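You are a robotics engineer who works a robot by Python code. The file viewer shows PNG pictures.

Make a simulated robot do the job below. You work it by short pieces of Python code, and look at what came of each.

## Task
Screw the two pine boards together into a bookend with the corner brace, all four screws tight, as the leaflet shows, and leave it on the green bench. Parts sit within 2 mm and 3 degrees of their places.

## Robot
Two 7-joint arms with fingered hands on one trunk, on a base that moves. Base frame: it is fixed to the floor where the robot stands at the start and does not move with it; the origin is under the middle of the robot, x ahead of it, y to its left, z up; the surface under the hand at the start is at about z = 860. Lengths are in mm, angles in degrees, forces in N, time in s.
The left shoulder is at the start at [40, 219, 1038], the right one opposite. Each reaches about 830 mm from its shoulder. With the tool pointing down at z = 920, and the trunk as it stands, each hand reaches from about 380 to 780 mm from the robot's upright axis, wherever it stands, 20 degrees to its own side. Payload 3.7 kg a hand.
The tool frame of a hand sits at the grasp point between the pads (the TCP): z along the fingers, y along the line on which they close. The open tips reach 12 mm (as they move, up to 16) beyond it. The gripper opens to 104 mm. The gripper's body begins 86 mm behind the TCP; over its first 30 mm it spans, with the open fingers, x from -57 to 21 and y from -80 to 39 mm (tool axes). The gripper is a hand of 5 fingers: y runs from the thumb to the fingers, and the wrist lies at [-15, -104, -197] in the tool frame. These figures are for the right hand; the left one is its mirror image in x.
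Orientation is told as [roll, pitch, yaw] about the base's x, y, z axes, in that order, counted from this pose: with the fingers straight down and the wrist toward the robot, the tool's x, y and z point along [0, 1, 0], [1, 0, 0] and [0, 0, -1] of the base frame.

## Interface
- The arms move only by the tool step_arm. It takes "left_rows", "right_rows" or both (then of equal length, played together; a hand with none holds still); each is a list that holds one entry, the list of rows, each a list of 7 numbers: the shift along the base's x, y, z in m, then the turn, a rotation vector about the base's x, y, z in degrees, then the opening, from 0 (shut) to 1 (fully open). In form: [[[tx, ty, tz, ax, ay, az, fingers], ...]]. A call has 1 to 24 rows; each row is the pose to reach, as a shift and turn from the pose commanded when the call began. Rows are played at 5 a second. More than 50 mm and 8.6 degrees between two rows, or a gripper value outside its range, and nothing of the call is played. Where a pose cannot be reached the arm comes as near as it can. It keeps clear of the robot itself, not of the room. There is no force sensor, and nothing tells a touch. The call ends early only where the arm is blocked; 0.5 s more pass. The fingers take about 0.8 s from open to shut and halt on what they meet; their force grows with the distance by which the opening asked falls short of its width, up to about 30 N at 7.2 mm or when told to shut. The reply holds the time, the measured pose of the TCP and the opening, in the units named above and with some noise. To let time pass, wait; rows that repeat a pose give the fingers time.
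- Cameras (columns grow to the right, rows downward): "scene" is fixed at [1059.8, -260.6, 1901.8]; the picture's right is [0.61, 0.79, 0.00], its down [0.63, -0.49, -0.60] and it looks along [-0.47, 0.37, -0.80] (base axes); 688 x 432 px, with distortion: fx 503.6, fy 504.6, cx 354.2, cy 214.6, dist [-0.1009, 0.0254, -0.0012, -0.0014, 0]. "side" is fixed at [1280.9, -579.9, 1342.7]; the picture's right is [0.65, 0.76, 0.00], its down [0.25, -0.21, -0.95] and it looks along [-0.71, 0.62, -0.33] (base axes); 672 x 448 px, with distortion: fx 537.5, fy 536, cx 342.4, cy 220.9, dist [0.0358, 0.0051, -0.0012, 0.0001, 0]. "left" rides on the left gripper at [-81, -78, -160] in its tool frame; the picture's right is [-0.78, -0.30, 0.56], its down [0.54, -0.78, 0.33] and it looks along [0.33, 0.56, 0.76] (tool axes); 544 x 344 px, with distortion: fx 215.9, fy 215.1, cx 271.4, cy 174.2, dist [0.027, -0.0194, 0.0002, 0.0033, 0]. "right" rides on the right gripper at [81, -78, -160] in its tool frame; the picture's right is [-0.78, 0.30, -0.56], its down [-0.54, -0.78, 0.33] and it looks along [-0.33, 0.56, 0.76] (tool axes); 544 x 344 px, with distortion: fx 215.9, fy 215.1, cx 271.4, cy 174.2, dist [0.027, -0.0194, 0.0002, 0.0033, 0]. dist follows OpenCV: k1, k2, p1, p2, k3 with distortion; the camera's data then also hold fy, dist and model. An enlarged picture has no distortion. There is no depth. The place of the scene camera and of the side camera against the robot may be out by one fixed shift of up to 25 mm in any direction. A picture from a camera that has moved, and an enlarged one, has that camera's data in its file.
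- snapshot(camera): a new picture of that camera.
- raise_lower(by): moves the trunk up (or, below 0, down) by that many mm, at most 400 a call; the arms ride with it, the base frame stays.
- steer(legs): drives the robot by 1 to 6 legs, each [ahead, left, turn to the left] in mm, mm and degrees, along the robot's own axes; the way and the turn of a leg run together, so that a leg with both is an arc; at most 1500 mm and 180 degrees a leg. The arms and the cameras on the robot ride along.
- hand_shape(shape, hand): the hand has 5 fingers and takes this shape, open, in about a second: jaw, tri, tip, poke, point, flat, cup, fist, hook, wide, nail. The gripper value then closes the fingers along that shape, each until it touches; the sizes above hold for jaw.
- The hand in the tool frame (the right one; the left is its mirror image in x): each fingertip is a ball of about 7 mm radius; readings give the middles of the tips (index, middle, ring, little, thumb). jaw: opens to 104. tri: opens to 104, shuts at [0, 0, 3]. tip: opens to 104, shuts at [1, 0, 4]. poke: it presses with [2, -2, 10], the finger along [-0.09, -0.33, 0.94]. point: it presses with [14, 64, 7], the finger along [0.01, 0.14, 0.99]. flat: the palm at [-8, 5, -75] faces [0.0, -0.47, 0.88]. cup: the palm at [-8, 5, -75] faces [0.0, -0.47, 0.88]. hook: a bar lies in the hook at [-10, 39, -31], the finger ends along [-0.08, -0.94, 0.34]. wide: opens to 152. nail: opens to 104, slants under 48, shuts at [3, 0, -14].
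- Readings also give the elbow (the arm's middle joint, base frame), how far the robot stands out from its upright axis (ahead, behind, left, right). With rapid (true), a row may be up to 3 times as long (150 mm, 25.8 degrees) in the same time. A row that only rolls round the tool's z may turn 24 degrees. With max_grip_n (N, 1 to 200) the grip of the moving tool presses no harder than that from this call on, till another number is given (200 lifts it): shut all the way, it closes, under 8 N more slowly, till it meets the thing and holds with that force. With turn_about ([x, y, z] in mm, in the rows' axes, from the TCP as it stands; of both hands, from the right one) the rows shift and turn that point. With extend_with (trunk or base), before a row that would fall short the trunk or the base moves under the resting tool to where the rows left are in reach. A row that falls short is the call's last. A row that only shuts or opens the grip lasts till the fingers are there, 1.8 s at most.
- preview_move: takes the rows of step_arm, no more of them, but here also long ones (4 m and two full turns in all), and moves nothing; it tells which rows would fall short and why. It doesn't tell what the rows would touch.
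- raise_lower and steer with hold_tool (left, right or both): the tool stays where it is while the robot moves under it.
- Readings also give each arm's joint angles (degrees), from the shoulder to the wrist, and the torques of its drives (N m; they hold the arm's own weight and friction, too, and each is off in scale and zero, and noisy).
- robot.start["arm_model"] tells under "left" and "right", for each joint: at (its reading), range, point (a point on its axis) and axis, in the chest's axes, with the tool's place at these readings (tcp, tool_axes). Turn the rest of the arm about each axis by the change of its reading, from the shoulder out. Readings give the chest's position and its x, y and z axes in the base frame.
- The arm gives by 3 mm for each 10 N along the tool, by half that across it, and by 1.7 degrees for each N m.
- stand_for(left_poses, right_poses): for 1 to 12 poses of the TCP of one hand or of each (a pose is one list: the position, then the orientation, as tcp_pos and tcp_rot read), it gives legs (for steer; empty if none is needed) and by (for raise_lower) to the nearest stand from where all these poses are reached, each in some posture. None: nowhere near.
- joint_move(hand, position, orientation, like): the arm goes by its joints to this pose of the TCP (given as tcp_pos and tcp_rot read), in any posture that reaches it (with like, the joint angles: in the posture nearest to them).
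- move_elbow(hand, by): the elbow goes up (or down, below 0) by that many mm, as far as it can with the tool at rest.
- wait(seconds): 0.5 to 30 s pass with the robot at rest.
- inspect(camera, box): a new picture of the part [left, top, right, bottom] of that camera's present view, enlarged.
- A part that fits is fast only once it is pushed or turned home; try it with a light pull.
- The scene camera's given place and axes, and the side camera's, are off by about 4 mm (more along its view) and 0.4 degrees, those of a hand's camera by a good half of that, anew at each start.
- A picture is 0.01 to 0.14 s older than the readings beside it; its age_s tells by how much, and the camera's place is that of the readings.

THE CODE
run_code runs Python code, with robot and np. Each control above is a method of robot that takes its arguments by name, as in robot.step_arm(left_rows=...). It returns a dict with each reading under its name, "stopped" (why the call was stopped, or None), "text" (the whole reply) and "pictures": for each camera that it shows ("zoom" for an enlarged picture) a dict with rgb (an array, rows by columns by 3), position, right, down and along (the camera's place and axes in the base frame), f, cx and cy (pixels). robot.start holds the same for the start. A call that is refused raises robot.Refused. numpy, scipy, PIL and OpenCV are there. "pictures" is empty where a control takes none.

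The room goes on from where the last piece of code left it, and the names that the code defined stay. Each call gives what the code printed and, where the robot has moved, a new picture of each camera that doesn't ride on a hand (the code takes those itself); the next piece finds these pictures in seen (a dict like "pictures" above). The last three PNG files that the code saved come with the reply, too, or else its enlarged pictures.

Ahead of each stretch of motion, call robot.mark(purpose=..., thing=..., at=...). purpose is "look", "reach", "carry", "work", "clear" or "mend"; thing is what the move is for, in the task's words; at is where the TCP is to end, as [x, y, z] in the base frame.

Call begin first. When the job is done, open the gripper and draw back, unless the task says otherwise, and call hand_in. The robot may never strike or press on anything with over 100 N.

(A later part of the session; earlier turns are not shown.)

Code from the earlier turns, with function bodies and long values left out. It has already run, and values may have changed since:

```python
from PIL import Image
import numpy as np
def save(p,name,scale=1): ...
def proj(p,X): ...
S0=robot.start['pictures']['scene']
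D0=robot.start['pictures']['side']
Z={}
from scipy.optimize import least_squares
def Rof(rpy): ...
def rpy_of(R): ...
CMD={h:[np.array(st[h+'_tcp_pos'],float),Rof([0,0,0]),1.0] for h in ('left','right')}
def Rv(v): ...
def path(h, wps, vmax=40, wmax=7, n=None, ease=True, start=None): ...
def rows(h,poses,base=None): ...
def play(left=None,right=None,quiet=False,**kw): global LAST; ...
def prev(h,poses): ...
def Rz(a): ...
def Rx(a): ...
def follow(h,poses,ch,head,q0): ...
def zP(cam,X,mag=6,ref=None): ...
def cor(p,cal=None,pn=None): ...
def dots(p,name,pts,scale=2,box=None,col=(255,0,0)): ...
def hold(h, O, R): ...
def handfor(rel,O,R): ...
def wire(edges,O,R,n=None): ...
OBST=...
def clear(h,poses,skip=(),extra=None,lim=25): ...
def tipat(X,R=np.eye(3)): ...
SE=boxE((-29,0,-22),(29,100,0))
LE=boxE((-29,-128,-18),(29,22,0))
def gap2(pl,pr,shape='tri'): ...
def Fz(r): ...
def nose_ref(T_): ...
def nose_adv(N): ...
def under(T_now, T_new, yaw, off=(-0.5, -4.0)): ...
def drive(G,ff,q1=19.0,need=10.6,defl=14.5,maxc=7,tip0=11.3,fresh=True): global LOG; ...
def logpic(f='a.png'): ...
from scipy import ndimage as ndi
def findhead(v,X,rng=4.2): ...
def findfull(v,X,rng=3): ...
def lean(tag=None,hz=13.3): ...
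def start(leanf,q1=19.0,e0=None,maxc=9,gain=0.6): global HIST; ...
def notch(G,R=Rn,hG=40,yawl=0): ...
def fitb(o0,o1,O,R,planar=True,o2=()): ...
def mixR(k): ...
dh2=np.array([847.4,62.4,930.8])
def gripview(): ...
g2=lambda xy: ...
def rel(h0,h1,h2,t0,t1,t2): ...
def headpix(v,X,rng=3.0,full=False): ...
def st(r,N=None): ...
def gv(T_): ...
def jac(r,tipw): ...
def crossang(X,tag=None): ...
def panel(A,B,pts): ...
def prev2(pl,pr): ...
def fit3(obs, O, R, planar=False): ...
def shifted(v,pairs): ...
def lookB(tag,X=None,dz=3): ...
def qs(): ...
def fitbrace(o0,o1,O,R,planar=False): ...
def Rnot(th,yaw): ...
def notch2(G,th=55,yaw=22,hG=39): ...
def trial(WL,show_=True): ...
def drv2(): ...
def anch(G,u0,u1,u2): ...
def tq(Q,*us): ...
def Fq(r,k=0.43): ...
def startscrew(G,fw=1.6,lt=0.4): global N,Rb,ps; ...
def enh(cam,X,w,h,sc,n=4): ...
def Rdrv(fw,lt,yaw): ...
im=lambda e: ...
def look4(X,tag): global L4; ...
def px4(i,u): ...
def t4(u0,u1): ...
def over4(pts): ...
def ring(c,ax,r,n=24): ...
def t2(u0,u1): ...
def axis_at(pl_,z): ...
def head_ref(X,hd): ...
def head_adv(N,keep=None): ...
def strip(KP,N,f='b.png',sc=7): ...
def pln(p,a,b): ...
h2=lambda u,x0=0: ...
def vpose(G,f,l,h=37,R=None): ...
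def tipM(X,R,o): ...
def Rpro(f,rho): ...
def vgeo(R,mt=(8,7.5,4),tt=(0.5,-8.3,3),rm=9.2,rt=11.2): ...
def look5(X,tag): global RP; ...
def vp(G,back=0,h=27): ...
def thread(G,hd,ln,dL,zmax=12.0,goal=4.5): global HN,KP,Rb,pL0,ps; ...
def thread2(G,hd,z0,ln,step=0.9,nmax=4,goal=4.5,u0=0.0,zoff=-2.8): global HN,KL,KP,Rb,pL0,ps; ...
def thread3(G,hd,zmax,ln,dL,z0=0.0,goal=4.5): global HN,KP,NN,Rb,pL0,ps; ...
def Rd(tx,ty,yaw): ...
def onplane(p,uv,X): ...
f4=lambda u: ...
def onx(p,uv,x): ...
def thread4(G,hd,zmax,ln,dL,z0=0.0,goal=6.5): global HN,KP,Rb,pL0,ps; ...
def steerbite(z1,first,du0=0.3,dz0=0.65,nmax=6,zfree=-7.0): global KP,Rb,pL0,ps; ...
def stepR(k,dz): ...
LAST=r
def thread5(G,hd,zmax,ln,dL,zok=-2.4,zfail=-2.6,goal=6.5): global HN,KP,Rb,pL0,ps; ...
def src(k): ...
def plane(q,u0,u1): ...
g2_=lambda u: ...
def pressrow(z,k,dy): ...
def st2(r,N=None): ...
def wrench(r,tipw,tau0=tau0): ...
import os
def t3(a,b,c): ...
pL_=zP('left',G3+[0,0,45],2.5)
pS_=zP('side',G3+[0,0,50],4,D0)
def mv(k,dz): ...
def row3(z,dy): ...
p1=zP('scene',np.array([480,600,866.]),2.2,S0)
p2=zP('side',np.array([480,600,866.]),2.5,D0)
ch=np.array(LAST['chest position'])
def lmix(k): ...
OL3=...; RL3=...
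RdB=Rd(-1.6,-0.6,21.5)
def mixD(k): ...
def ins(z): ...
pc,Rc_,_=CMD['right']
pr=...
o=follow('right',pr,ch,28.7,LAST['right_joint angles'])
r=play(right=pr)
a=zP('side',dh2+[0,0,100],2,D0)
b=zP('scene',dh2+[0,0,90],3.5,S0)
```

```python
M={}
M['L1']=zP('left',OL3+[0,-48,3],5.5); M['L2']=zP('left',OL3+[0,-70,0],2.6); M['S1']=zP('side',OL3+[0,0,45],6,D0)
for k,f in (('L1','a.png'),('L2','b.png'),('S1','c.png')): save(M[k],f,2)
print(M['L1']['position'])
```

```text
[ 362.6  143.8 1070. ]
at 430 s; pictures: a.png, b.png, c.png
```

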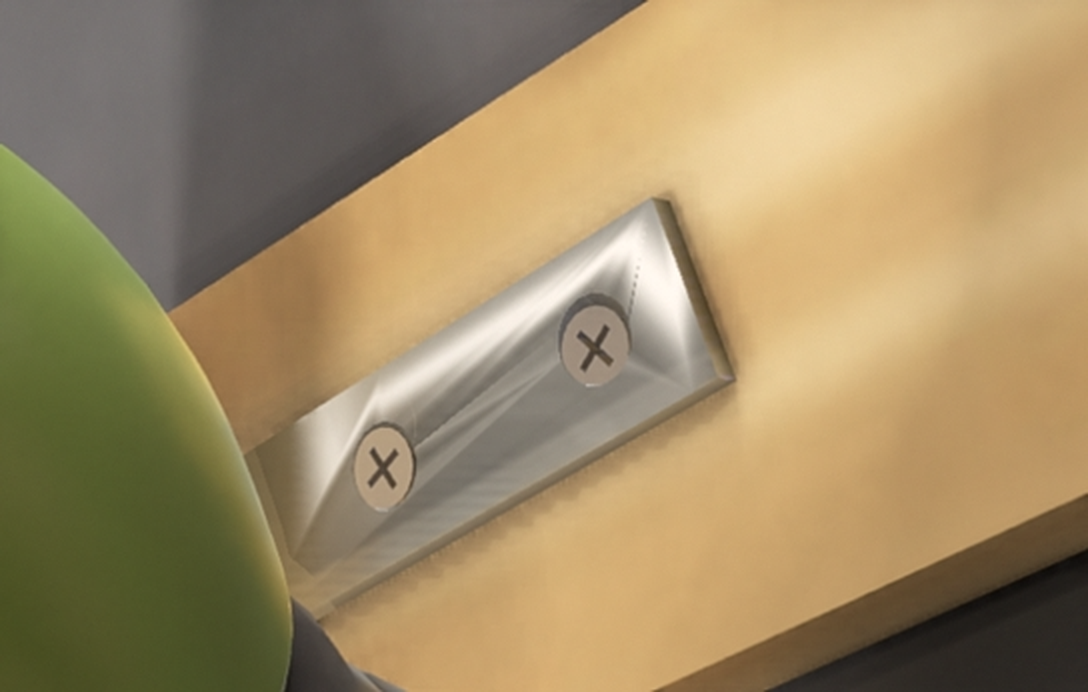

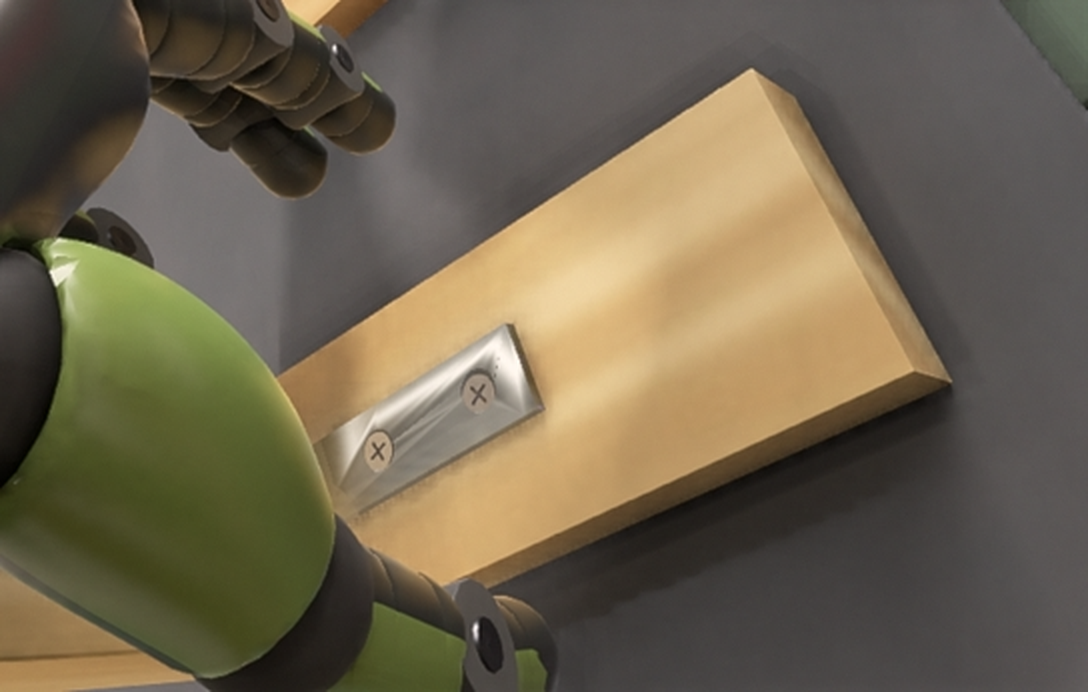

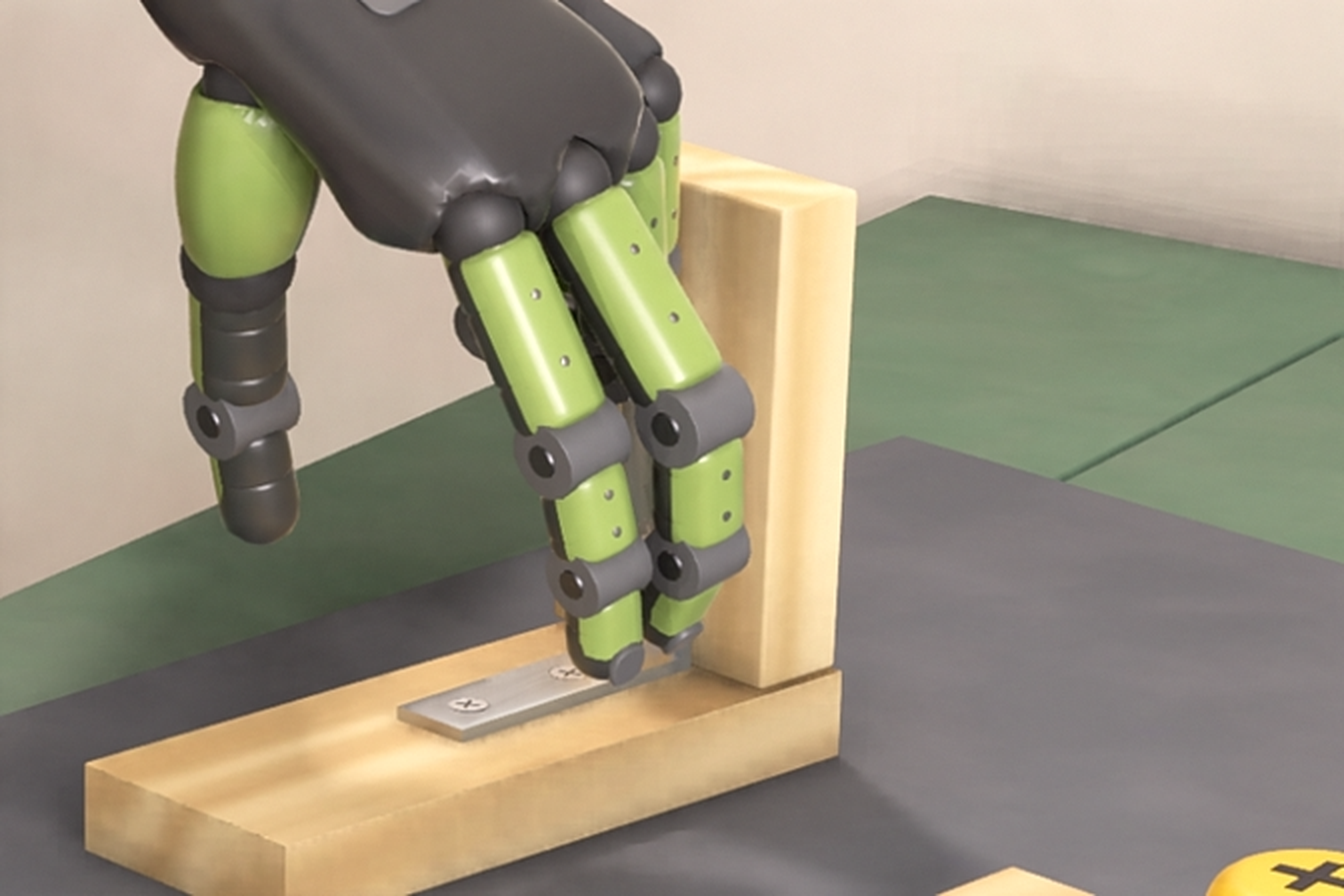

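```python
M['L3']=zP('left',OL3+[-29,5,35],3.0)
M['C1']=Z['lb4scene']; M['S2']=Z['lb4side']; M['S3']=pS_; M['L4']=pL_; M['C2']=p1; M['S4']=p2
save(M['L3'],'a.png',2); save(M['C1'],'b.png',2)
sc2=zP('scene',OL3+[0,-20,30],6,S0); save(sc2,'c.png',2)
print([k for k in Z if k.startswith('t3') or k.startswith('t4')])
```

```text
['t3scene', 't3side', 't3left', 't4scene', 't4side', 't4ascene', 't4aside', 't4aleft', 't4b0scene', 't4b0side', 't4b0left', 't4bscene', 't4bside', 't4bleft', 't4cscene', 't4cside', 't4cleft', 't4dscene', 't4dside', 't4dleft', 't3ascene', 't3aside', 't3aleft', 't3bscene', 't3bside', 't3bleft', 't3cscene', 't3cside', 't3cleft', 't3dscene', 't3dside', 't3dleft', 't3escene', 't3eside', 't3eleft', 't3fscene', 't3fside', 't4escene', 't4eside', 't4eleft', 't4fscene', 't4fside', 't4fleft', 't4gscene', 't4gside', 't4gleft', 't4hscene', 't4hside', 't4hleft']
at 430 s; pictures: a.png, b.png, c.png
```

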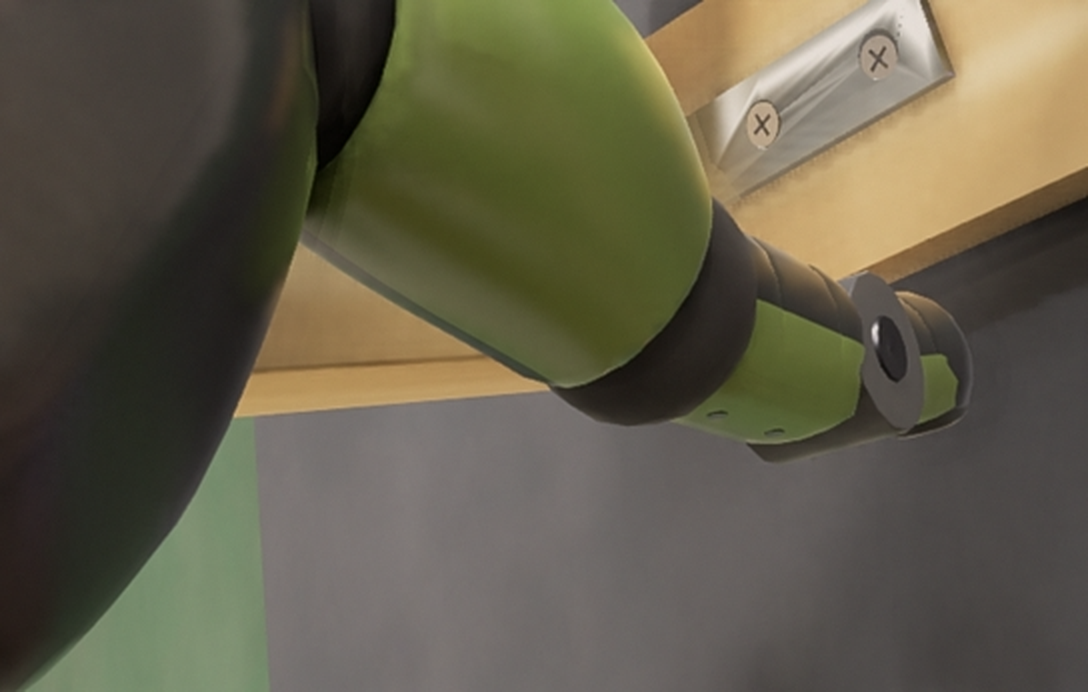

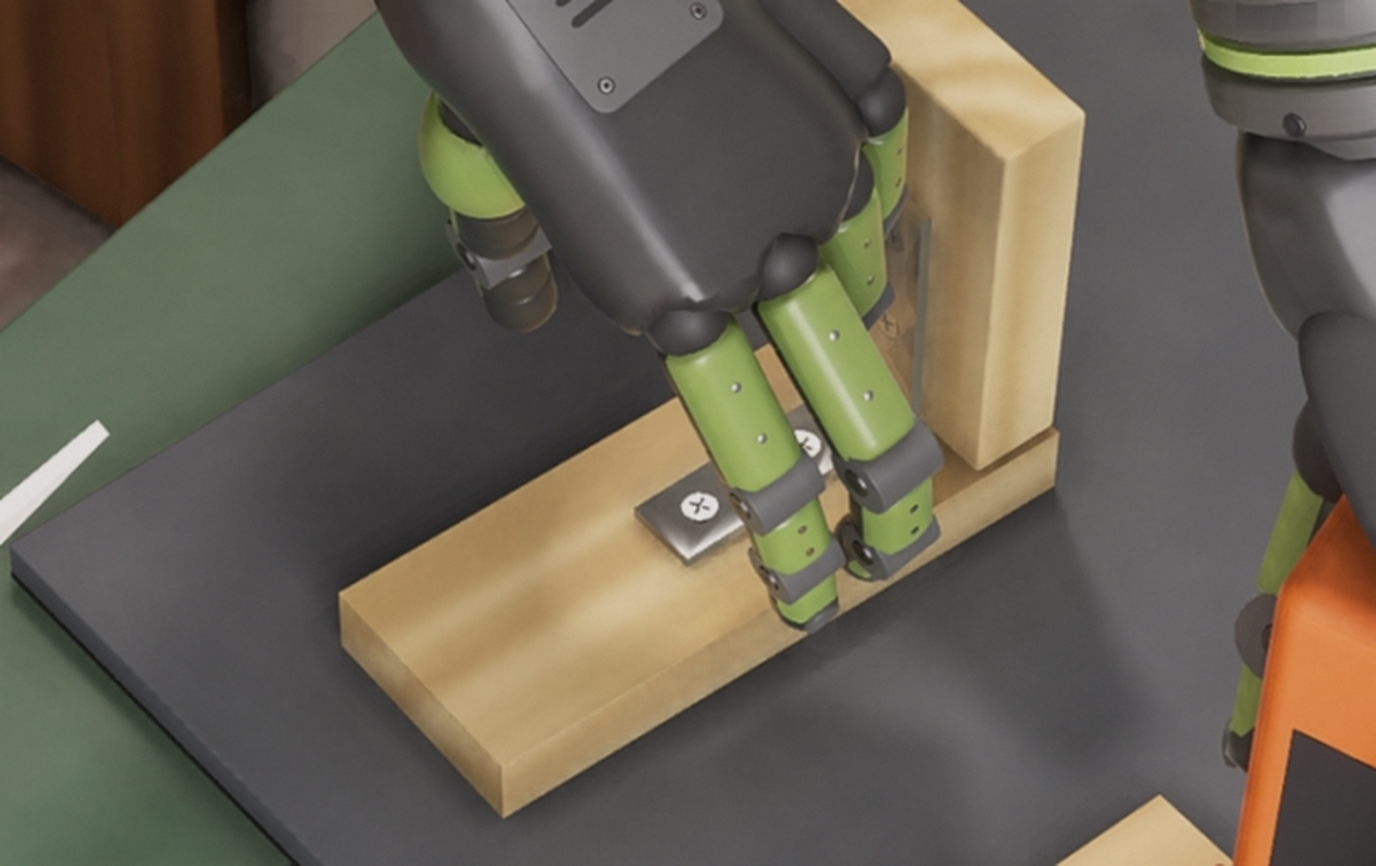

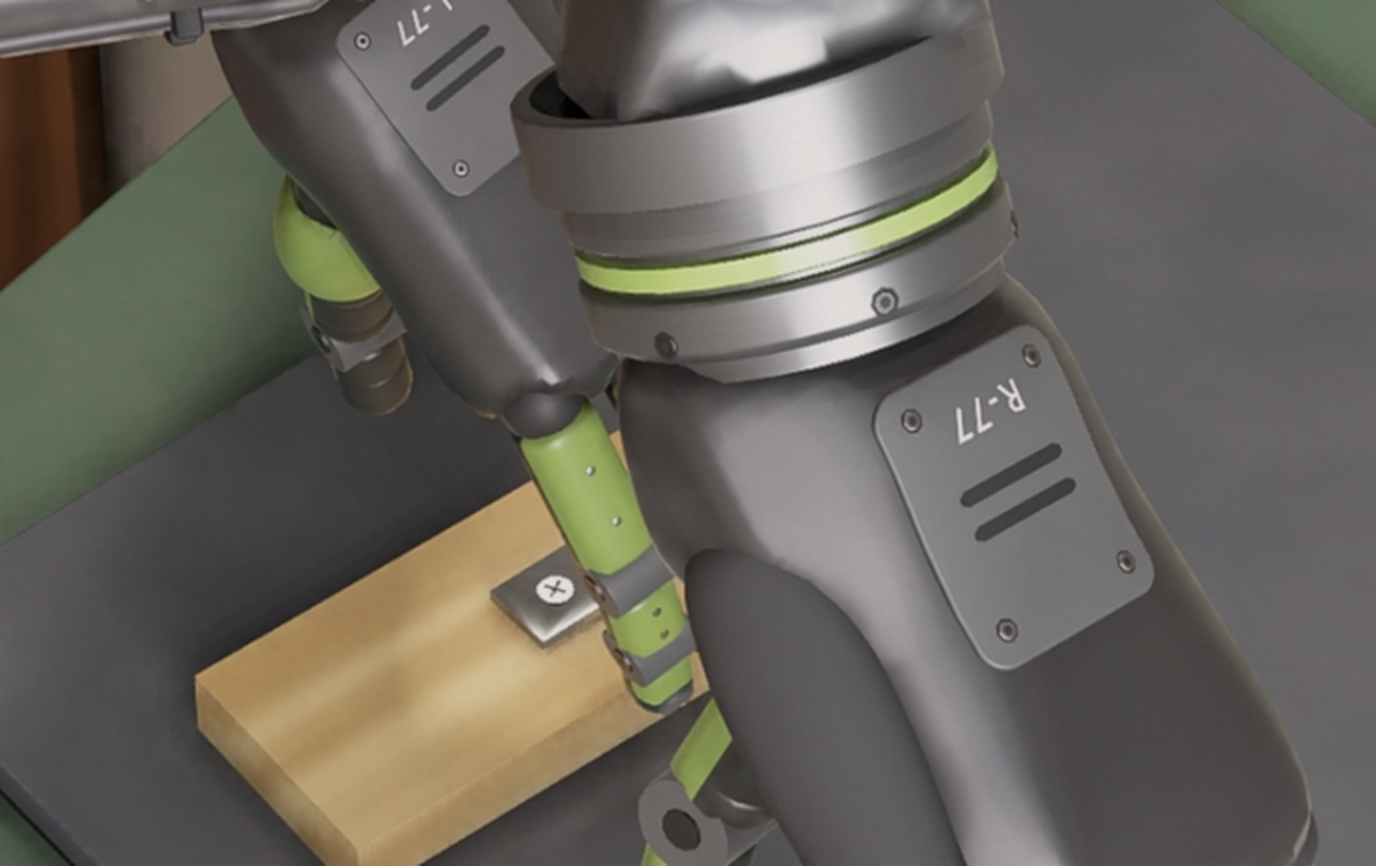

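```python
M['S5']=Z['t3aside']; M['C5']=Z['t3ascene']
# params
names=['W','T','L','Ts','H','dx','dy','dz','rx','ry','rz','bx','by','bz','Ws']
x0=dict(W=58,T=17.6,L=150,Ts=21.8,H=99.7,dx=-1.8,dy=0,dz=0.3,rx=0,ry=-1.0,rz=1.4,bx=-0.7,by=0,bz=1.5,Ws=0)
def pt(spec,q):
    part,a,b,c=spec
    if part=='l': return np.array([a*q['W']/2, 22-(1-b)*q['L'], -(1-c)*q['T']])      # a=+-1, b 0 free end,1 joint end; c 1 top
    if part=='s': return np.array([q['dx'],22+q['dy'],q['dz']])+Rv(np.array([q['rx'],q['ry'],q['rz']],float))@np.array([a*(q['W']+q['Ws'])/2,-(1-b)*q['Ts'],c*q['H']])
    if part=='b': return np.array([q['bx'],q['by'],0])+Rz(q['bz'])@np.array([a*9,-b,c*3.2])
l_=lambda *a:('l',)+a; s_=lambda *a:('s',)+a; b_=lambda *a:('b',)+a
E={'ABt':(l_(-1,0,1),l_(1,0,1)),'ABb':(l_(-1,0,0),l_(1,0,0)),'BCb':(l_(1,0,0),l_(1,1,0)),'BCt':(l_(1,0,1),l_(1,1,1)),'ADt':(l_(-1,0,1),l_(-1,1,1)),'ADb':(l_(-1,0,0),l_(-1,1,0)),
   'Av':(l_(-1,0,0),l_(-1,0,1)),'Bv':(l_(1,0,0),l_(1,0,1)),'Cv':(l_(1,1,0),l_(1,1,1)),'Dv':(l_(-1,1,0),l_(-1,1,1)),
   'sop':(s_(1,1,0),s_(1,1,1)),'sip':(s_(1,0,0),s_(1,0,1)),'sim':(s_(-1,0,0),s_(-1,0,1)),'som':(s_(-1,1,0),s_(-1,1,1)),
   'sto':(s_(-1,1,1),s_(1,1,1)),'sti':(s_(-1,0,1),s_(1,0,1)),'stm':(s_(-1,0,1),s_(-1,1,1)),'sbp':(s_(1,0,0),s_(1,1,0)),'sbi':(s_(-1,0,0),s_(1,0,0)),
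   'bpt':(b_(1,65,1),b_(1,4,1)),'bmt':(b_(-1,65,1),b_(-1,4,1)),'bet':(b_(-1,65,1),b_(1,65,1)),'beb':(b_(-1,65,0),b_(1,65,0)),'bpb':(b_(1,65,0),b_(1,4,0)),'bmb':(b_(-1,65,0),b_(-1,4,0))}
F_=(0.08,0.92)
VIS={'C1':('A','cA',[('ABb',F_),('BCb',(0.03,0.48)),('BCb',(0.83,0.97)),('ADt',(0.03,0.58)),('Av',(0.2,0.8)),('Cv',(0.2,0.8)),('ABt',F_),('sop',F_),('sip',F_),('sto',(0.1,0.92)),('sbp',(0.15,0.85)),('bmt',(0.05,0.33)),('bet',(0.15,0.85))]),
     'S1':('A','sA',[('ABb',(0.05,0.6)),('BCb',(0.25,0.97)),('ADt',(0.03,0.72)),('Av',(0.15,0.85)),('Cv',(0.15,0.85)),('ABt',F_),('BCt',(0.05,0.7)),('sop',(0.05,0.7)),('sip',F_),('sto',(0.3,0.92)),('sbp',(0.15,0.85)),('sbi',(0.75,0.95)),('bmt',(0.05,0.5)),('bpb',(0.05,0.55)),('beb',(0.15,0.85))]),
     'L2':('A','lA',[('BCt',(0.03,0.75)),('ADt',(0.03,0.58)),('ADb',(0.03,0.55)),('ABt',F_),('ABb',F_)]),
     'L1':('A','lA1',[('BCt',(0.3,0.78)),('ADt',(0.3,0.54)),('bpt',(0.03,0.85)),('bet',(0.1,0.9)),('beb',(0.1,0.9)),('bmb',(0.03,0.8))]),
     'L3':('A','lA3',[('ADt',(0.25,0.55)),('ADb',(0.25,0.5)),('som',(0.45,0.85)),('sim',(0.42,0.75)),('bpt',(0.1,0.8)),('beb',(0.1,0.9))]),
     'S3':('B','sB',[('ABb',F_),('BCb',(0.03,0.97)),('ADt',(0.25,0.8)),('Av',(0.15,0.7)),('Cv',(0.15,0.85)),('ABt',F_),('sop',F_),('sip',F_),('sim',(0.05,0.85)),('sto',F_),('sti',(0.1,0.9)),('stm',(0.3,0.9)),('sbp',(0.15,0.85)),('sbi',(0.75,0.95)),('sbi',(0.06,0.25)),('bpb',(0.05,0.9))]),
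     'C5':('B','cB',[('ABb',F_),('BCb',(0.03,0.97)),('ADt',(0.3,0.5)),('ADt',(0.65,0.8)),('Av',(0.2,0.8)),('Cv',(0.2,0.8)),('sop',F_),('sip',(0.05,0.6)),('sbp',(0.15,0.85)),('bmt',(0.05,0.8))])}
camkeys=sorted({v[1] for v in VIS.values()})
def unpack(x):
    q=dict(zip(names,x[:len(names)])); k=len(names)
    pose={'A':(np.array([x[k],x[k+1],890.4]),Rz(x[k+2])),'B':(np.array([x[k+3],x[k+4],890.4]),Rz(x[k+5]))}; k+=6
    cams={c:x[k+6*i:k+6*i+6] for i,c in enumerate(camkeys)}
    return q,pose,cams
QC={k:cor(M[k]) for k in VIS}
def pj(k,X,q,pose,cams):
    O,R=pose[VIS[k][0]]; c=cams[VIS[k][1]]; X=np.atleast_2d(X)
    return proj(QC[k],O+c[:3]+(X-[0,-30,20])@(Rv(c[3:])@R).T+R@[0,-30,20])
xv=np.r_[[x0[n] for n in names],434.71,316.12,-0.95,431.6,316.4,3.9,np.zeros(6*len(camkeys))]
GR={k:ndi.gaussian_filter(M[k]['rgb'].astype(float),(0.7,0.7,0)) for k in VIS}
def detect(xv,rng):
    q,pose,cams=unpack(xv); obs=[]
    for k,(pz_,ck,es) in VIS.items():
        for en,(t0,t1) in es:
            a,b=pt(E[en][0],q),pt(E[en][1],q); ua,ub=pj(k,[a+(b-a)*t0,a+(b-a)*t1],q,pose,cams); ln=np.linalg.norm(ub-ua); n=max(2,min(8,int(ln/12)))
            d=(ub-ua)/ln; nn=np.array([-d[1],d[0]]); s=np.arange(-rng,rng+0.01,0.1)
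            for t in np.linspace(0.5/n,1-0.5/n,n):
                c=ua+(ub-ua)*t; al=np.linspace(-0.5,0.5,9)*min(ln/n,14)
                P_=c+s[:,None,None]*nn+al[None,:,None]*d
                if P_[...,0].min()<2 or P_[...,1].min()<2 or P_[...,0].max()>GR[k].shape[1]-3 or P_[...,1].max()>GR[k].shape[0]-3: continue
                pr_=np.stack([ndi.map_coordinates(GR[k][...,ch_],[P_[...,1],P_[...,0]],order=3,prefilter=False).mean(1) for ch_ in range(3)],1)
                g=np.linalg.norm(np.gradient(pr_,0.1,axis=0),axis=1); i=g.argmax()
                if 0<i<len(s)-1 and g[i]>4: obs.append((k,en,c+s[i]*nn,min(1,g[i]/20)))
    return obs
def resid(x,obs):
    q,pose,cams=unpack(x); out=[]; cache={}
    for k,en,u,w in obs:
        if (k,en) not in cache:
            ua,ub=pj(k,[pt(E[en][0],q),pt(E[en][1],q)],q,pose,cams); d=(ub-ua)/np.linalg.norm(ub-ua); cache[k,en]=(ua,np.array([-d[1],d[0]]))
        ua,nn=cache[k,en]; out.append(w*((u-ua)@nn)/0.3)
    pri=[(q['L']-150)/0.5,q['Ws']/0.15,(q['Ts']-21.8)/1,(q['H']-99.7)/1]
    for c in cams.values(): pri+=list(c[:3]/2.0)+list(c[3:]/0.25)
    return np.r_[out,pri]
for rng_ in (7,3.5,2.2,2.2):
    obs=detect(xv,rng_); sol=least_squares(resid,xv,args=(obs,),loss='soft_l1',max_nfev=12); xv=sol.x
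    print(len(obs),round(np.median(np.abs(sol.fun))*0.3,2),{n:round(v,2) for n,v in zip(names,xv)})
cov=np.linalg.inv(sol.jac.T@sol.jac); print({n:round(v,2) for n,v in zip(names,np.sqrt(np.diag(cov)))})
from PIL import ImageDraw
def ov(k,f):
    q,pose,cams=unpack(xv); im_=Image.fromarray(M[k]['rgb']).resize((M[k]['rgb'].shape[1]*2,M[k]['rgb'].shape[0]*2),Image.BICUBIC); dr=ImageDraw.Draw(im_)
    for en in E:
        for u in pj(k,np.linspace(pt(E[en][0],q),pt(E[en][1],q),14),q,pose,cams): dr.ellipse([2*u[0]-.5,2*u[1]-.5,2*u[0]+1.5,2*u[1]+1.5],fill=(255,0,0))
    for kk,en,u,w in obs:
        if kk==k: dr.ellipse([2*u[0]-1,2*u[1]-1,2*u[0]+2,2*u[1]+2],fill=(0,0,255))
    im_.save(f)
ov('C1','a.png'); ov('S3','b.png'); ov('L3','c.png')
```

```text
355 0.13 {'W': np.float64(58.21), 'T': np.float64(17.94), 'L': np.float64(150.04), 'Ts': np.float64(21.8), 'H': np.float64(99.42), 'dx': np.float64(-2.01), 'dy': np.float64(-0.18), 'dz': np.float64(0.59), 'rx': np.float64(-0.37), 'ry': np.float64(0.15), 'rz': np.float64(1.1), 'bx': np.float64(-0.51), 'by': np.float64(0.18), 'bz': np.float64(1.8), 'Ws': np.float64(-0.38)}
372 0.08 {'W': np.float64(58.6), 'T': np.float64(17.92), 'L': np.float64(150.81), 'Ts': np.float64(21.78), 'H': np.float64(99.4), 'dx': np.float64(-1.97), 'dy': np.float64(-0.54), 'dz': np.float64(1.26), 'rx': np.float64(0.05), 'ry': np.float64(0.86), 'rz': np.float64(0.85), 'bx': np.float64(-0.68), 'by': np.float64(-0.83), 'bz': np.float64(2.11), 'Ws': np.float64(-0.57)}
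364 0.06 {'W': np.float64(58.39), 'T': np.float64(17.91), 'L': np.float64(150.54), 'Ts': np.float64(21.78), 'H': np.float64(99.19), 'dx': np.float64(-2.0), 'dy': np.float64(-0.6), 'dz': np.float64(1.32), 'rx': np.float64(0.07), 'ry': np.float64(0.81), 'rz': np.float64(0.96), 'bx': np.float64(-1.11), 'by': np.float64(-0.76), 'bz': np.float64(2.66), 'Ws': np.float64(-0.5)}
367 0.07 {'W': np.float64(58.34), 'T': np.float64(17.91), 'L': np.float64(150.5), 'Ts': np.float64(21.77), 'H': np.float64(99.18), 'dx': np.float64(-2.01), 'dy': np.float64(-0.62), 'dz': np.float64(1.31), 'rx': np.float64(0.07), 'ry': np.float64(0.81), 'rz': np.float64(0.96), 'bx': np.float64(-1.11), 'by': np.float64(-0.72), 'bz': np.float64(2.59), 'Ws': np.float64(-0.48)}
{'W': np.float64(0.09), 'T': np.float64(0.06), 'L': np.float64(0.2), 'Ts': np.float64(0.07), 'H': np.float64(0.16), 'dx': np.float64(0.15), 'dy': np.float64(0.19), 'dz': np.float64(0.15), 'rx': np.float64(0.13), 'ry': np.float64(0.12), 'rz': np.float64(0.12), 'bx': np.float64(0.14), 'by': np.float64(0.2), 'bz': np.float64(0.22), 'Ws': np.float64(0.16)}
at 430 s; pictures: a.png, b.png, c.png
```

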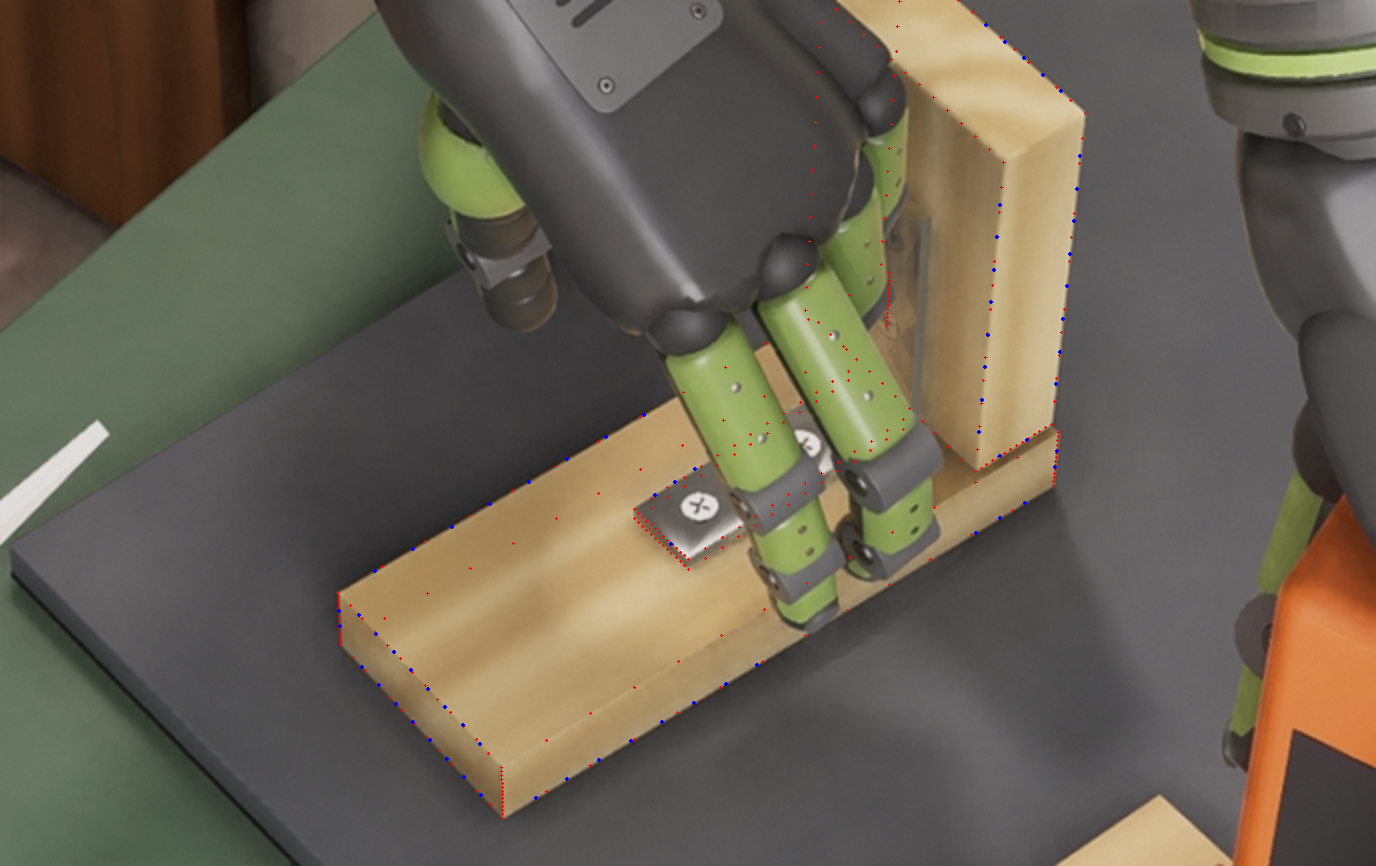

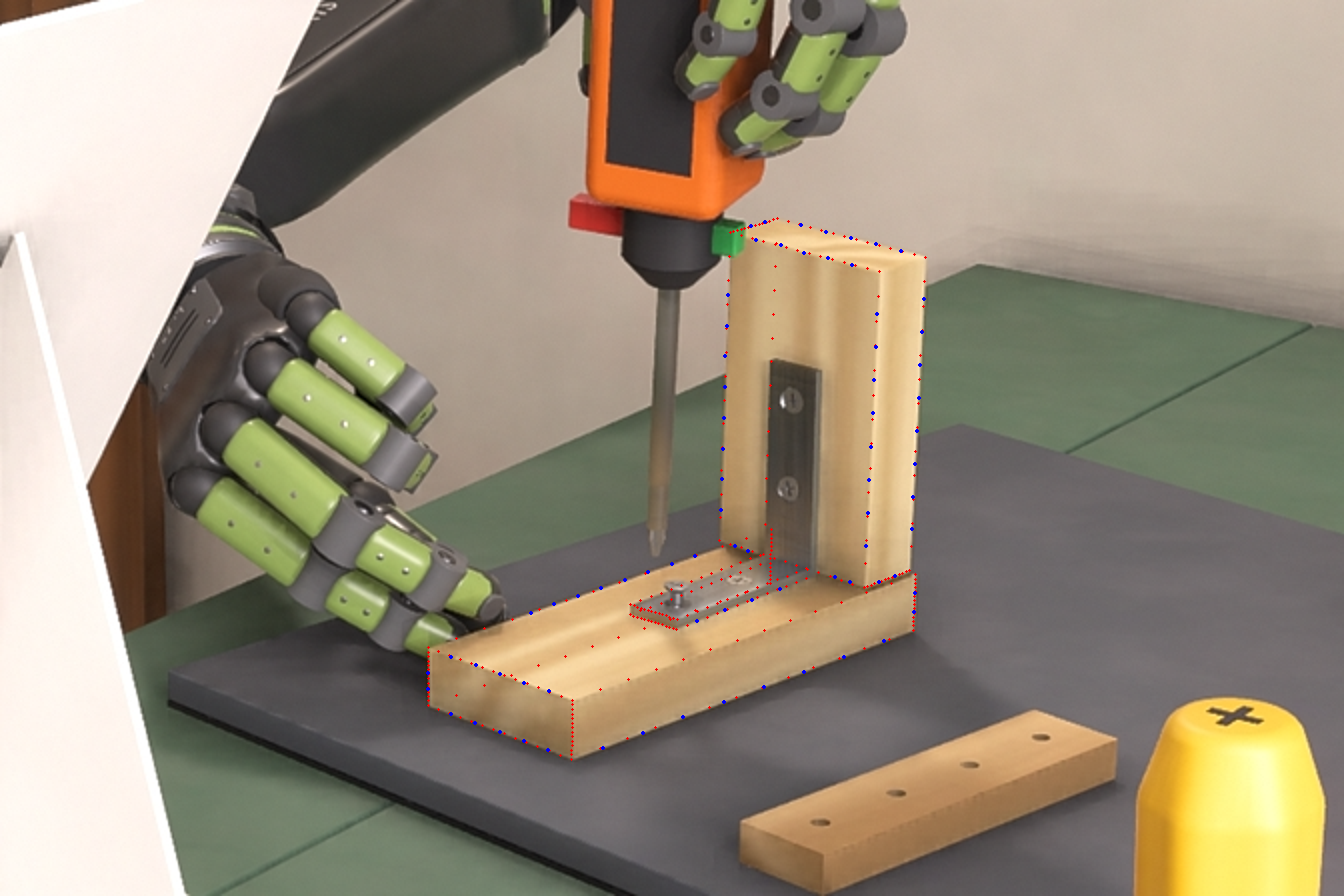

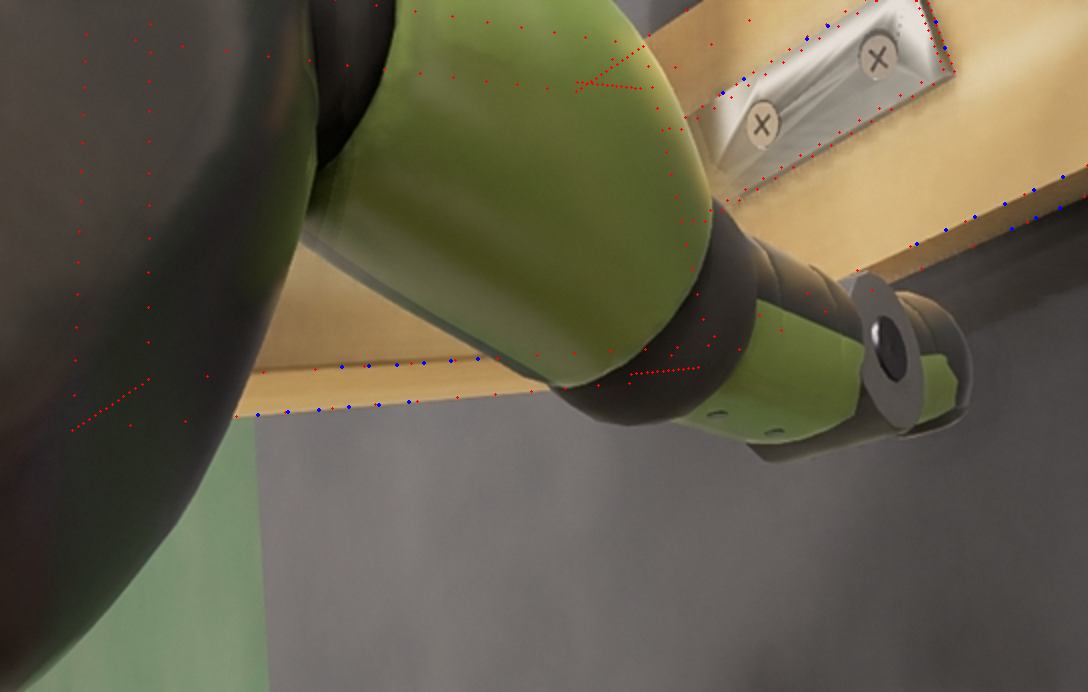

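```python
print([k for k in Z if k.startswith('s2') or k.startswith('s1') or k.startswith('sub') or k.startswith('tip')])
save(Z['s2gleft'],'a.png',2)
im_=Image.fromarray(M['L4']['rgb']).crop((330,270,430,344)).resize((1000,740),Image.BICUBIC); im_.save('b.png'); print(M['L4']['position'],M['L4']['f'])
im_=Image.fromarray(M['L1']['rgb']).crop((160,85,380,275)).resize((1100,950),Image.BICUBIC); im_.save('c.png')
```

```text
['s1scene', 's1side', 's1left', 's2scene', 's2side', 's1bscene', 's1bside', 's1bleft', 's1cscene', 's1cside', 's1cleft', 's1dscene', 's1dside', 's1dleft', 's1escene', 's1eside', 's1eleft', 's1fscene', 's1fside', 's1fleft', 's1gscene', 's1gside', 's1gleft', 's1hscene', 's1hside', 's1hleft', 's2bscene', 's2bside', 's2bleft', 's2cscene', 's2cside', 's2cleft', 's2dscene', 's2dside', 's2dleft', 's2escene', 's2eside', 's2eleft', 's2fscene', 's2fside', 's2fleft', 's2gscene', 's2gside', 's2gleft', 'subscene', 'subside', 'tipnscene', 'tipnside', 'tipnleft', 'tip1scene', 'tip1side', 'tip2scene', 'tip2side', 'tip3scene', 'tip3side', 'tip3left', 'tip4scene', 'tip4side', 'tip4left', 'tip5scene', 'tip5side', 'tip5left']
[198.7 199.2 872. ] 541.3
at 430 s; pictures: a.png, b.png, c.png
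```

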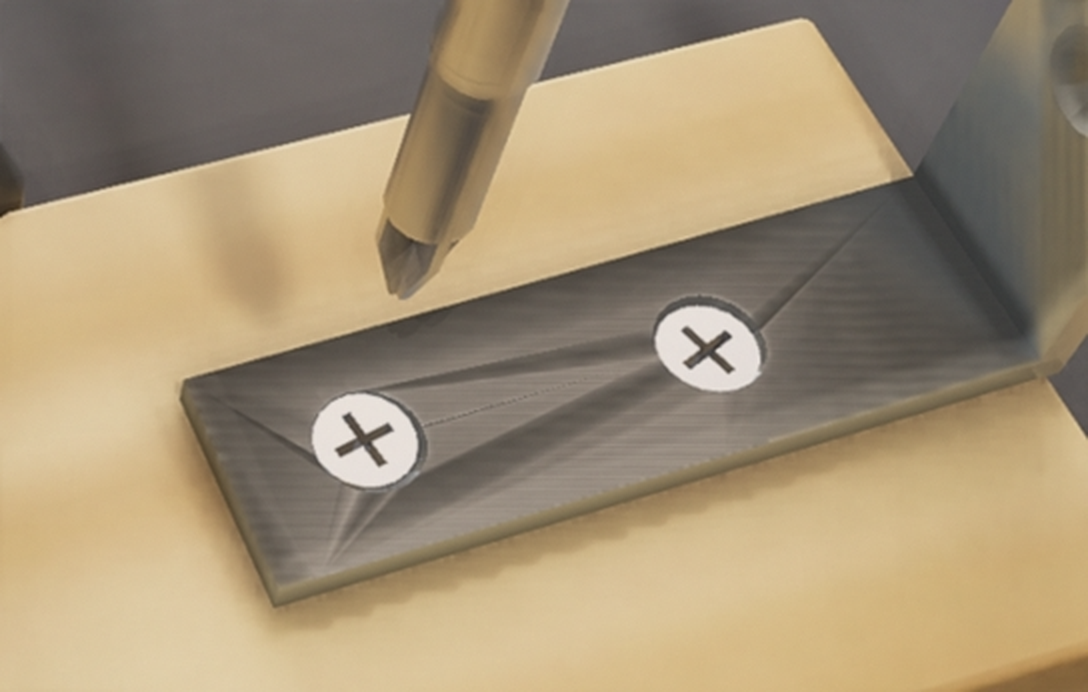

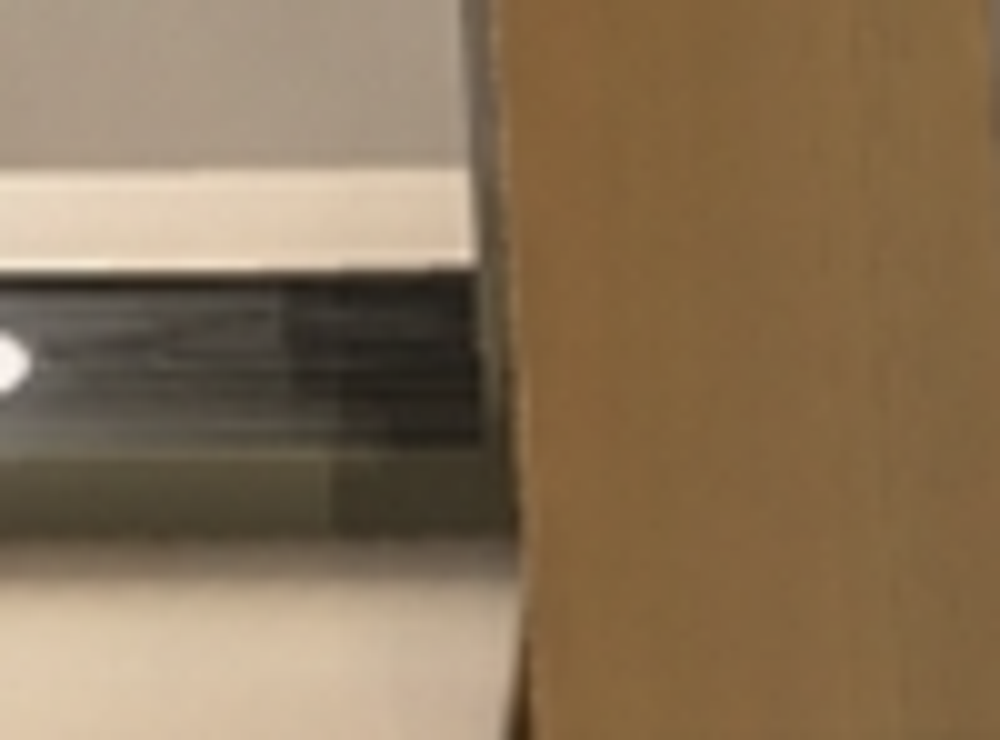

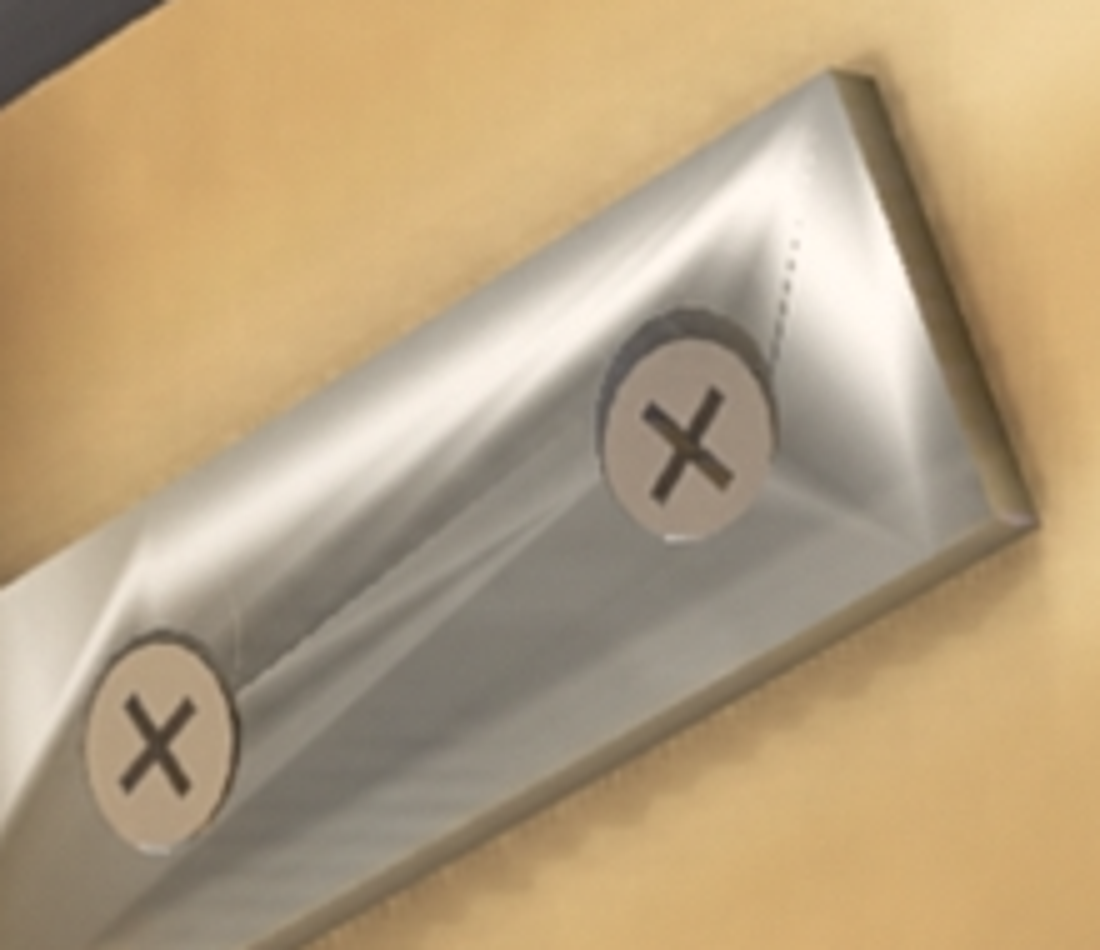

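```python
pG=OL3+RL3@[0.3,-56,-3.1]; RG=Rof([10,0,-0.95])
OBST['long']=(OL3,RL3,np.array([-29,-128,-18]),np.array([29,22,0])); OBST['short']=(OL3+[-1.7,0,0],RL3,np.array([-29.5,-0.5,0]),np.array([30,22,100.3]))
plG=path('left',[(pG+[0,-1.5,14],RG,0.76),(pG,RG,0.72)],vmax=14); print(len(plG)); clear('left',plG,lim=30,skip=('brace','brace2'))
relB=(RG.T@(OL3-pG),RG.T@RL3)
BK=np.vstack([wire(LE,np.zeros(3),np.eye(3)),wire(SE,np.zeros(3),Rx(90))]); print(BK.min(0),BK.max(0))
ch=np.array(LAST['chest position'])
oL=follow('left',plG,ch,28.7,LAST['left_joint angles'])
for dl,tgt in ((55,(440,580)),(65,(450,590)),(78,(460,595))):
    RF=Rz(-0.95+dl)@Rx(-90); OF=np.array([tgt[0],tgt[1],861.3+22.3]); pF,RhF=handfor(relB,OF,RF)
    def cm(k,kz): return Rz(dl*kz)@RL3@Rx(-90*k)@relB[1].T
    pc=path('left',[(pG+[0,0,30],cm(0.05,0),0),(pG*0.6+pF*0.4+[0,0,85],cm(0.5,0.4),0),(pF+[0,-10,45],cm(0.95,0.93),0),(pF,RhF,0)],start=(pG,RG,0),wmax=6.5)
    oc=follow('left',pc,ch,28.7,oL[-1][0]); print(dl,len(pc),np.round(pF),np.round(rpy_of(RhF)),round(max(o[1] for o in oc),2))
    for o in (oc[len(oc)//2],oc[-4],oc[-1]): print('  ',np.round(o[0]),np.round(o[2]),np.round(o[3]))
    r=robot.preview_move(left_rows=[rows('left',[plG[-1]]+pc)]); print(r['text'].split('\n')[0])
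    print(np.round(OF+BK@RF.T).min(0),np.round(OF+BK@RF.T).max(0))
```

```text
5
clearance left {'short': (12.1, 4, [42.0, 16.0, -52.0]), 'long': (7.6, 4, [-0.0, -45.44, 2.0]), 'mat': (0.7, 4, [-8.0, 44.44, 4.0]), 'table': (8.5, 4, [-8.0, 44.44, 4.0])}
[ -29. -128.  -18.] [ 29.  22. 100.]
55 19 [443. 578. 940.] [-80.  -0.  54.] 0.01
   [ 36.  39. -37. 110.  54. -59.  55.] [  13.  552. 1035.] [ 283.  490. 1132.]
   [ 19.  42. -19.  93.  81. -28.  41.] [ -51.  535. 1008.] [ 231.  609. 1037.]
   [ 13.  30. -10.  84.  97. -24.  18.] [-43. 483. 965.] [222. 609. 959.]
every row is in reach
[342. 546. 862.] [ 472.  662. 1012.]
65 19 [453. 589. 940.] [-80.  -0.  64.] 0.01
   [ 35.  39. -37. 111.  49. -59.  61.] [  13.  549. 1030.] [ 281.  483. 1131.]
   [ 18.  39. -19.  97.  55. -26.  64.] [-49. 524. 998.] [ 236.  586. 1037.]
   [ 13.  34. -19.  87.  57.  -9.  64.] [-50. 496. 975.] [230. 581. 959.]
every row is in reach
[347. 556. 862.] [ 479.  660. 1012.]
78 21 [463. 595. 940.] [-80.  -0.  77.] 0.0
   [ 34.  37. -37. 113.  40. -62.  69.] [  16.  542. 1023.] [ 279.  468. 1131.]
   [ 14.  29. -12. 101.  25. -32.  84.] [-31. 479. 962.] [ 245.  548. 1034.]
   [  9.  16.  -5.  91.  15. -17.  86.] [-17. 413. 930.] [248. 537. 959.]
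every row is in reach
[356. 563. 862.] [ 484.  646. 1012.]
at 430 s; pictures: scene, side
```

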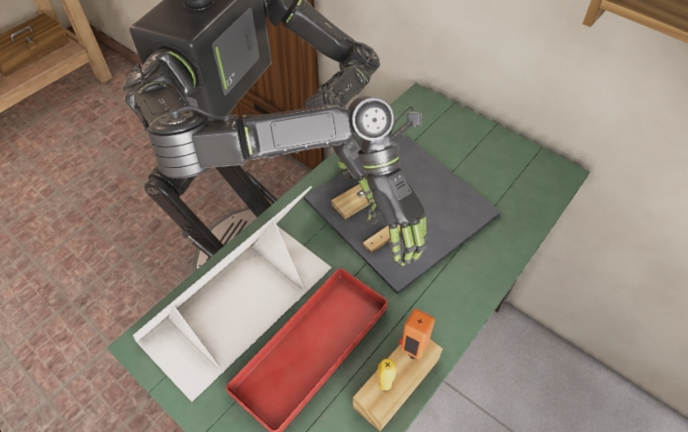

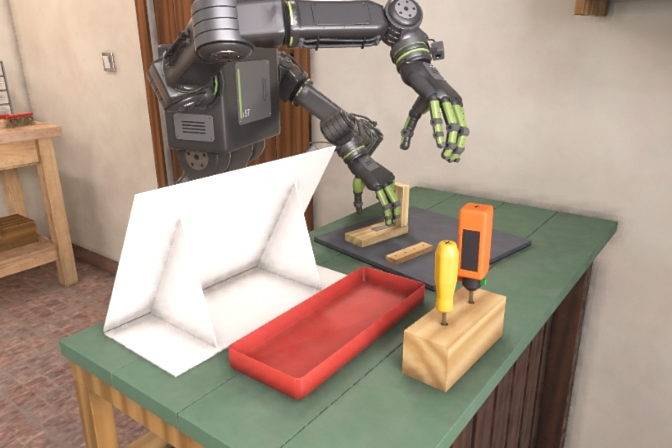

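```python
p=robot.inspect(camera='side',box=[110,0,350,260])['pictures']['zoom']; save(p,'a.png',2)
p=robot.inspect(camera='scene',box=[200,0,440,180])['pictures']['zoom']; save(p,'b.png',2)
Image.fromarray(np.hstack([robot.start['pictures']['side']['rgb'][:432],robot.start['pictures']['scene']['rgb']])).save('c.png')
```

```text
at 430 s; pictures: a.png, b.png, c.png
```

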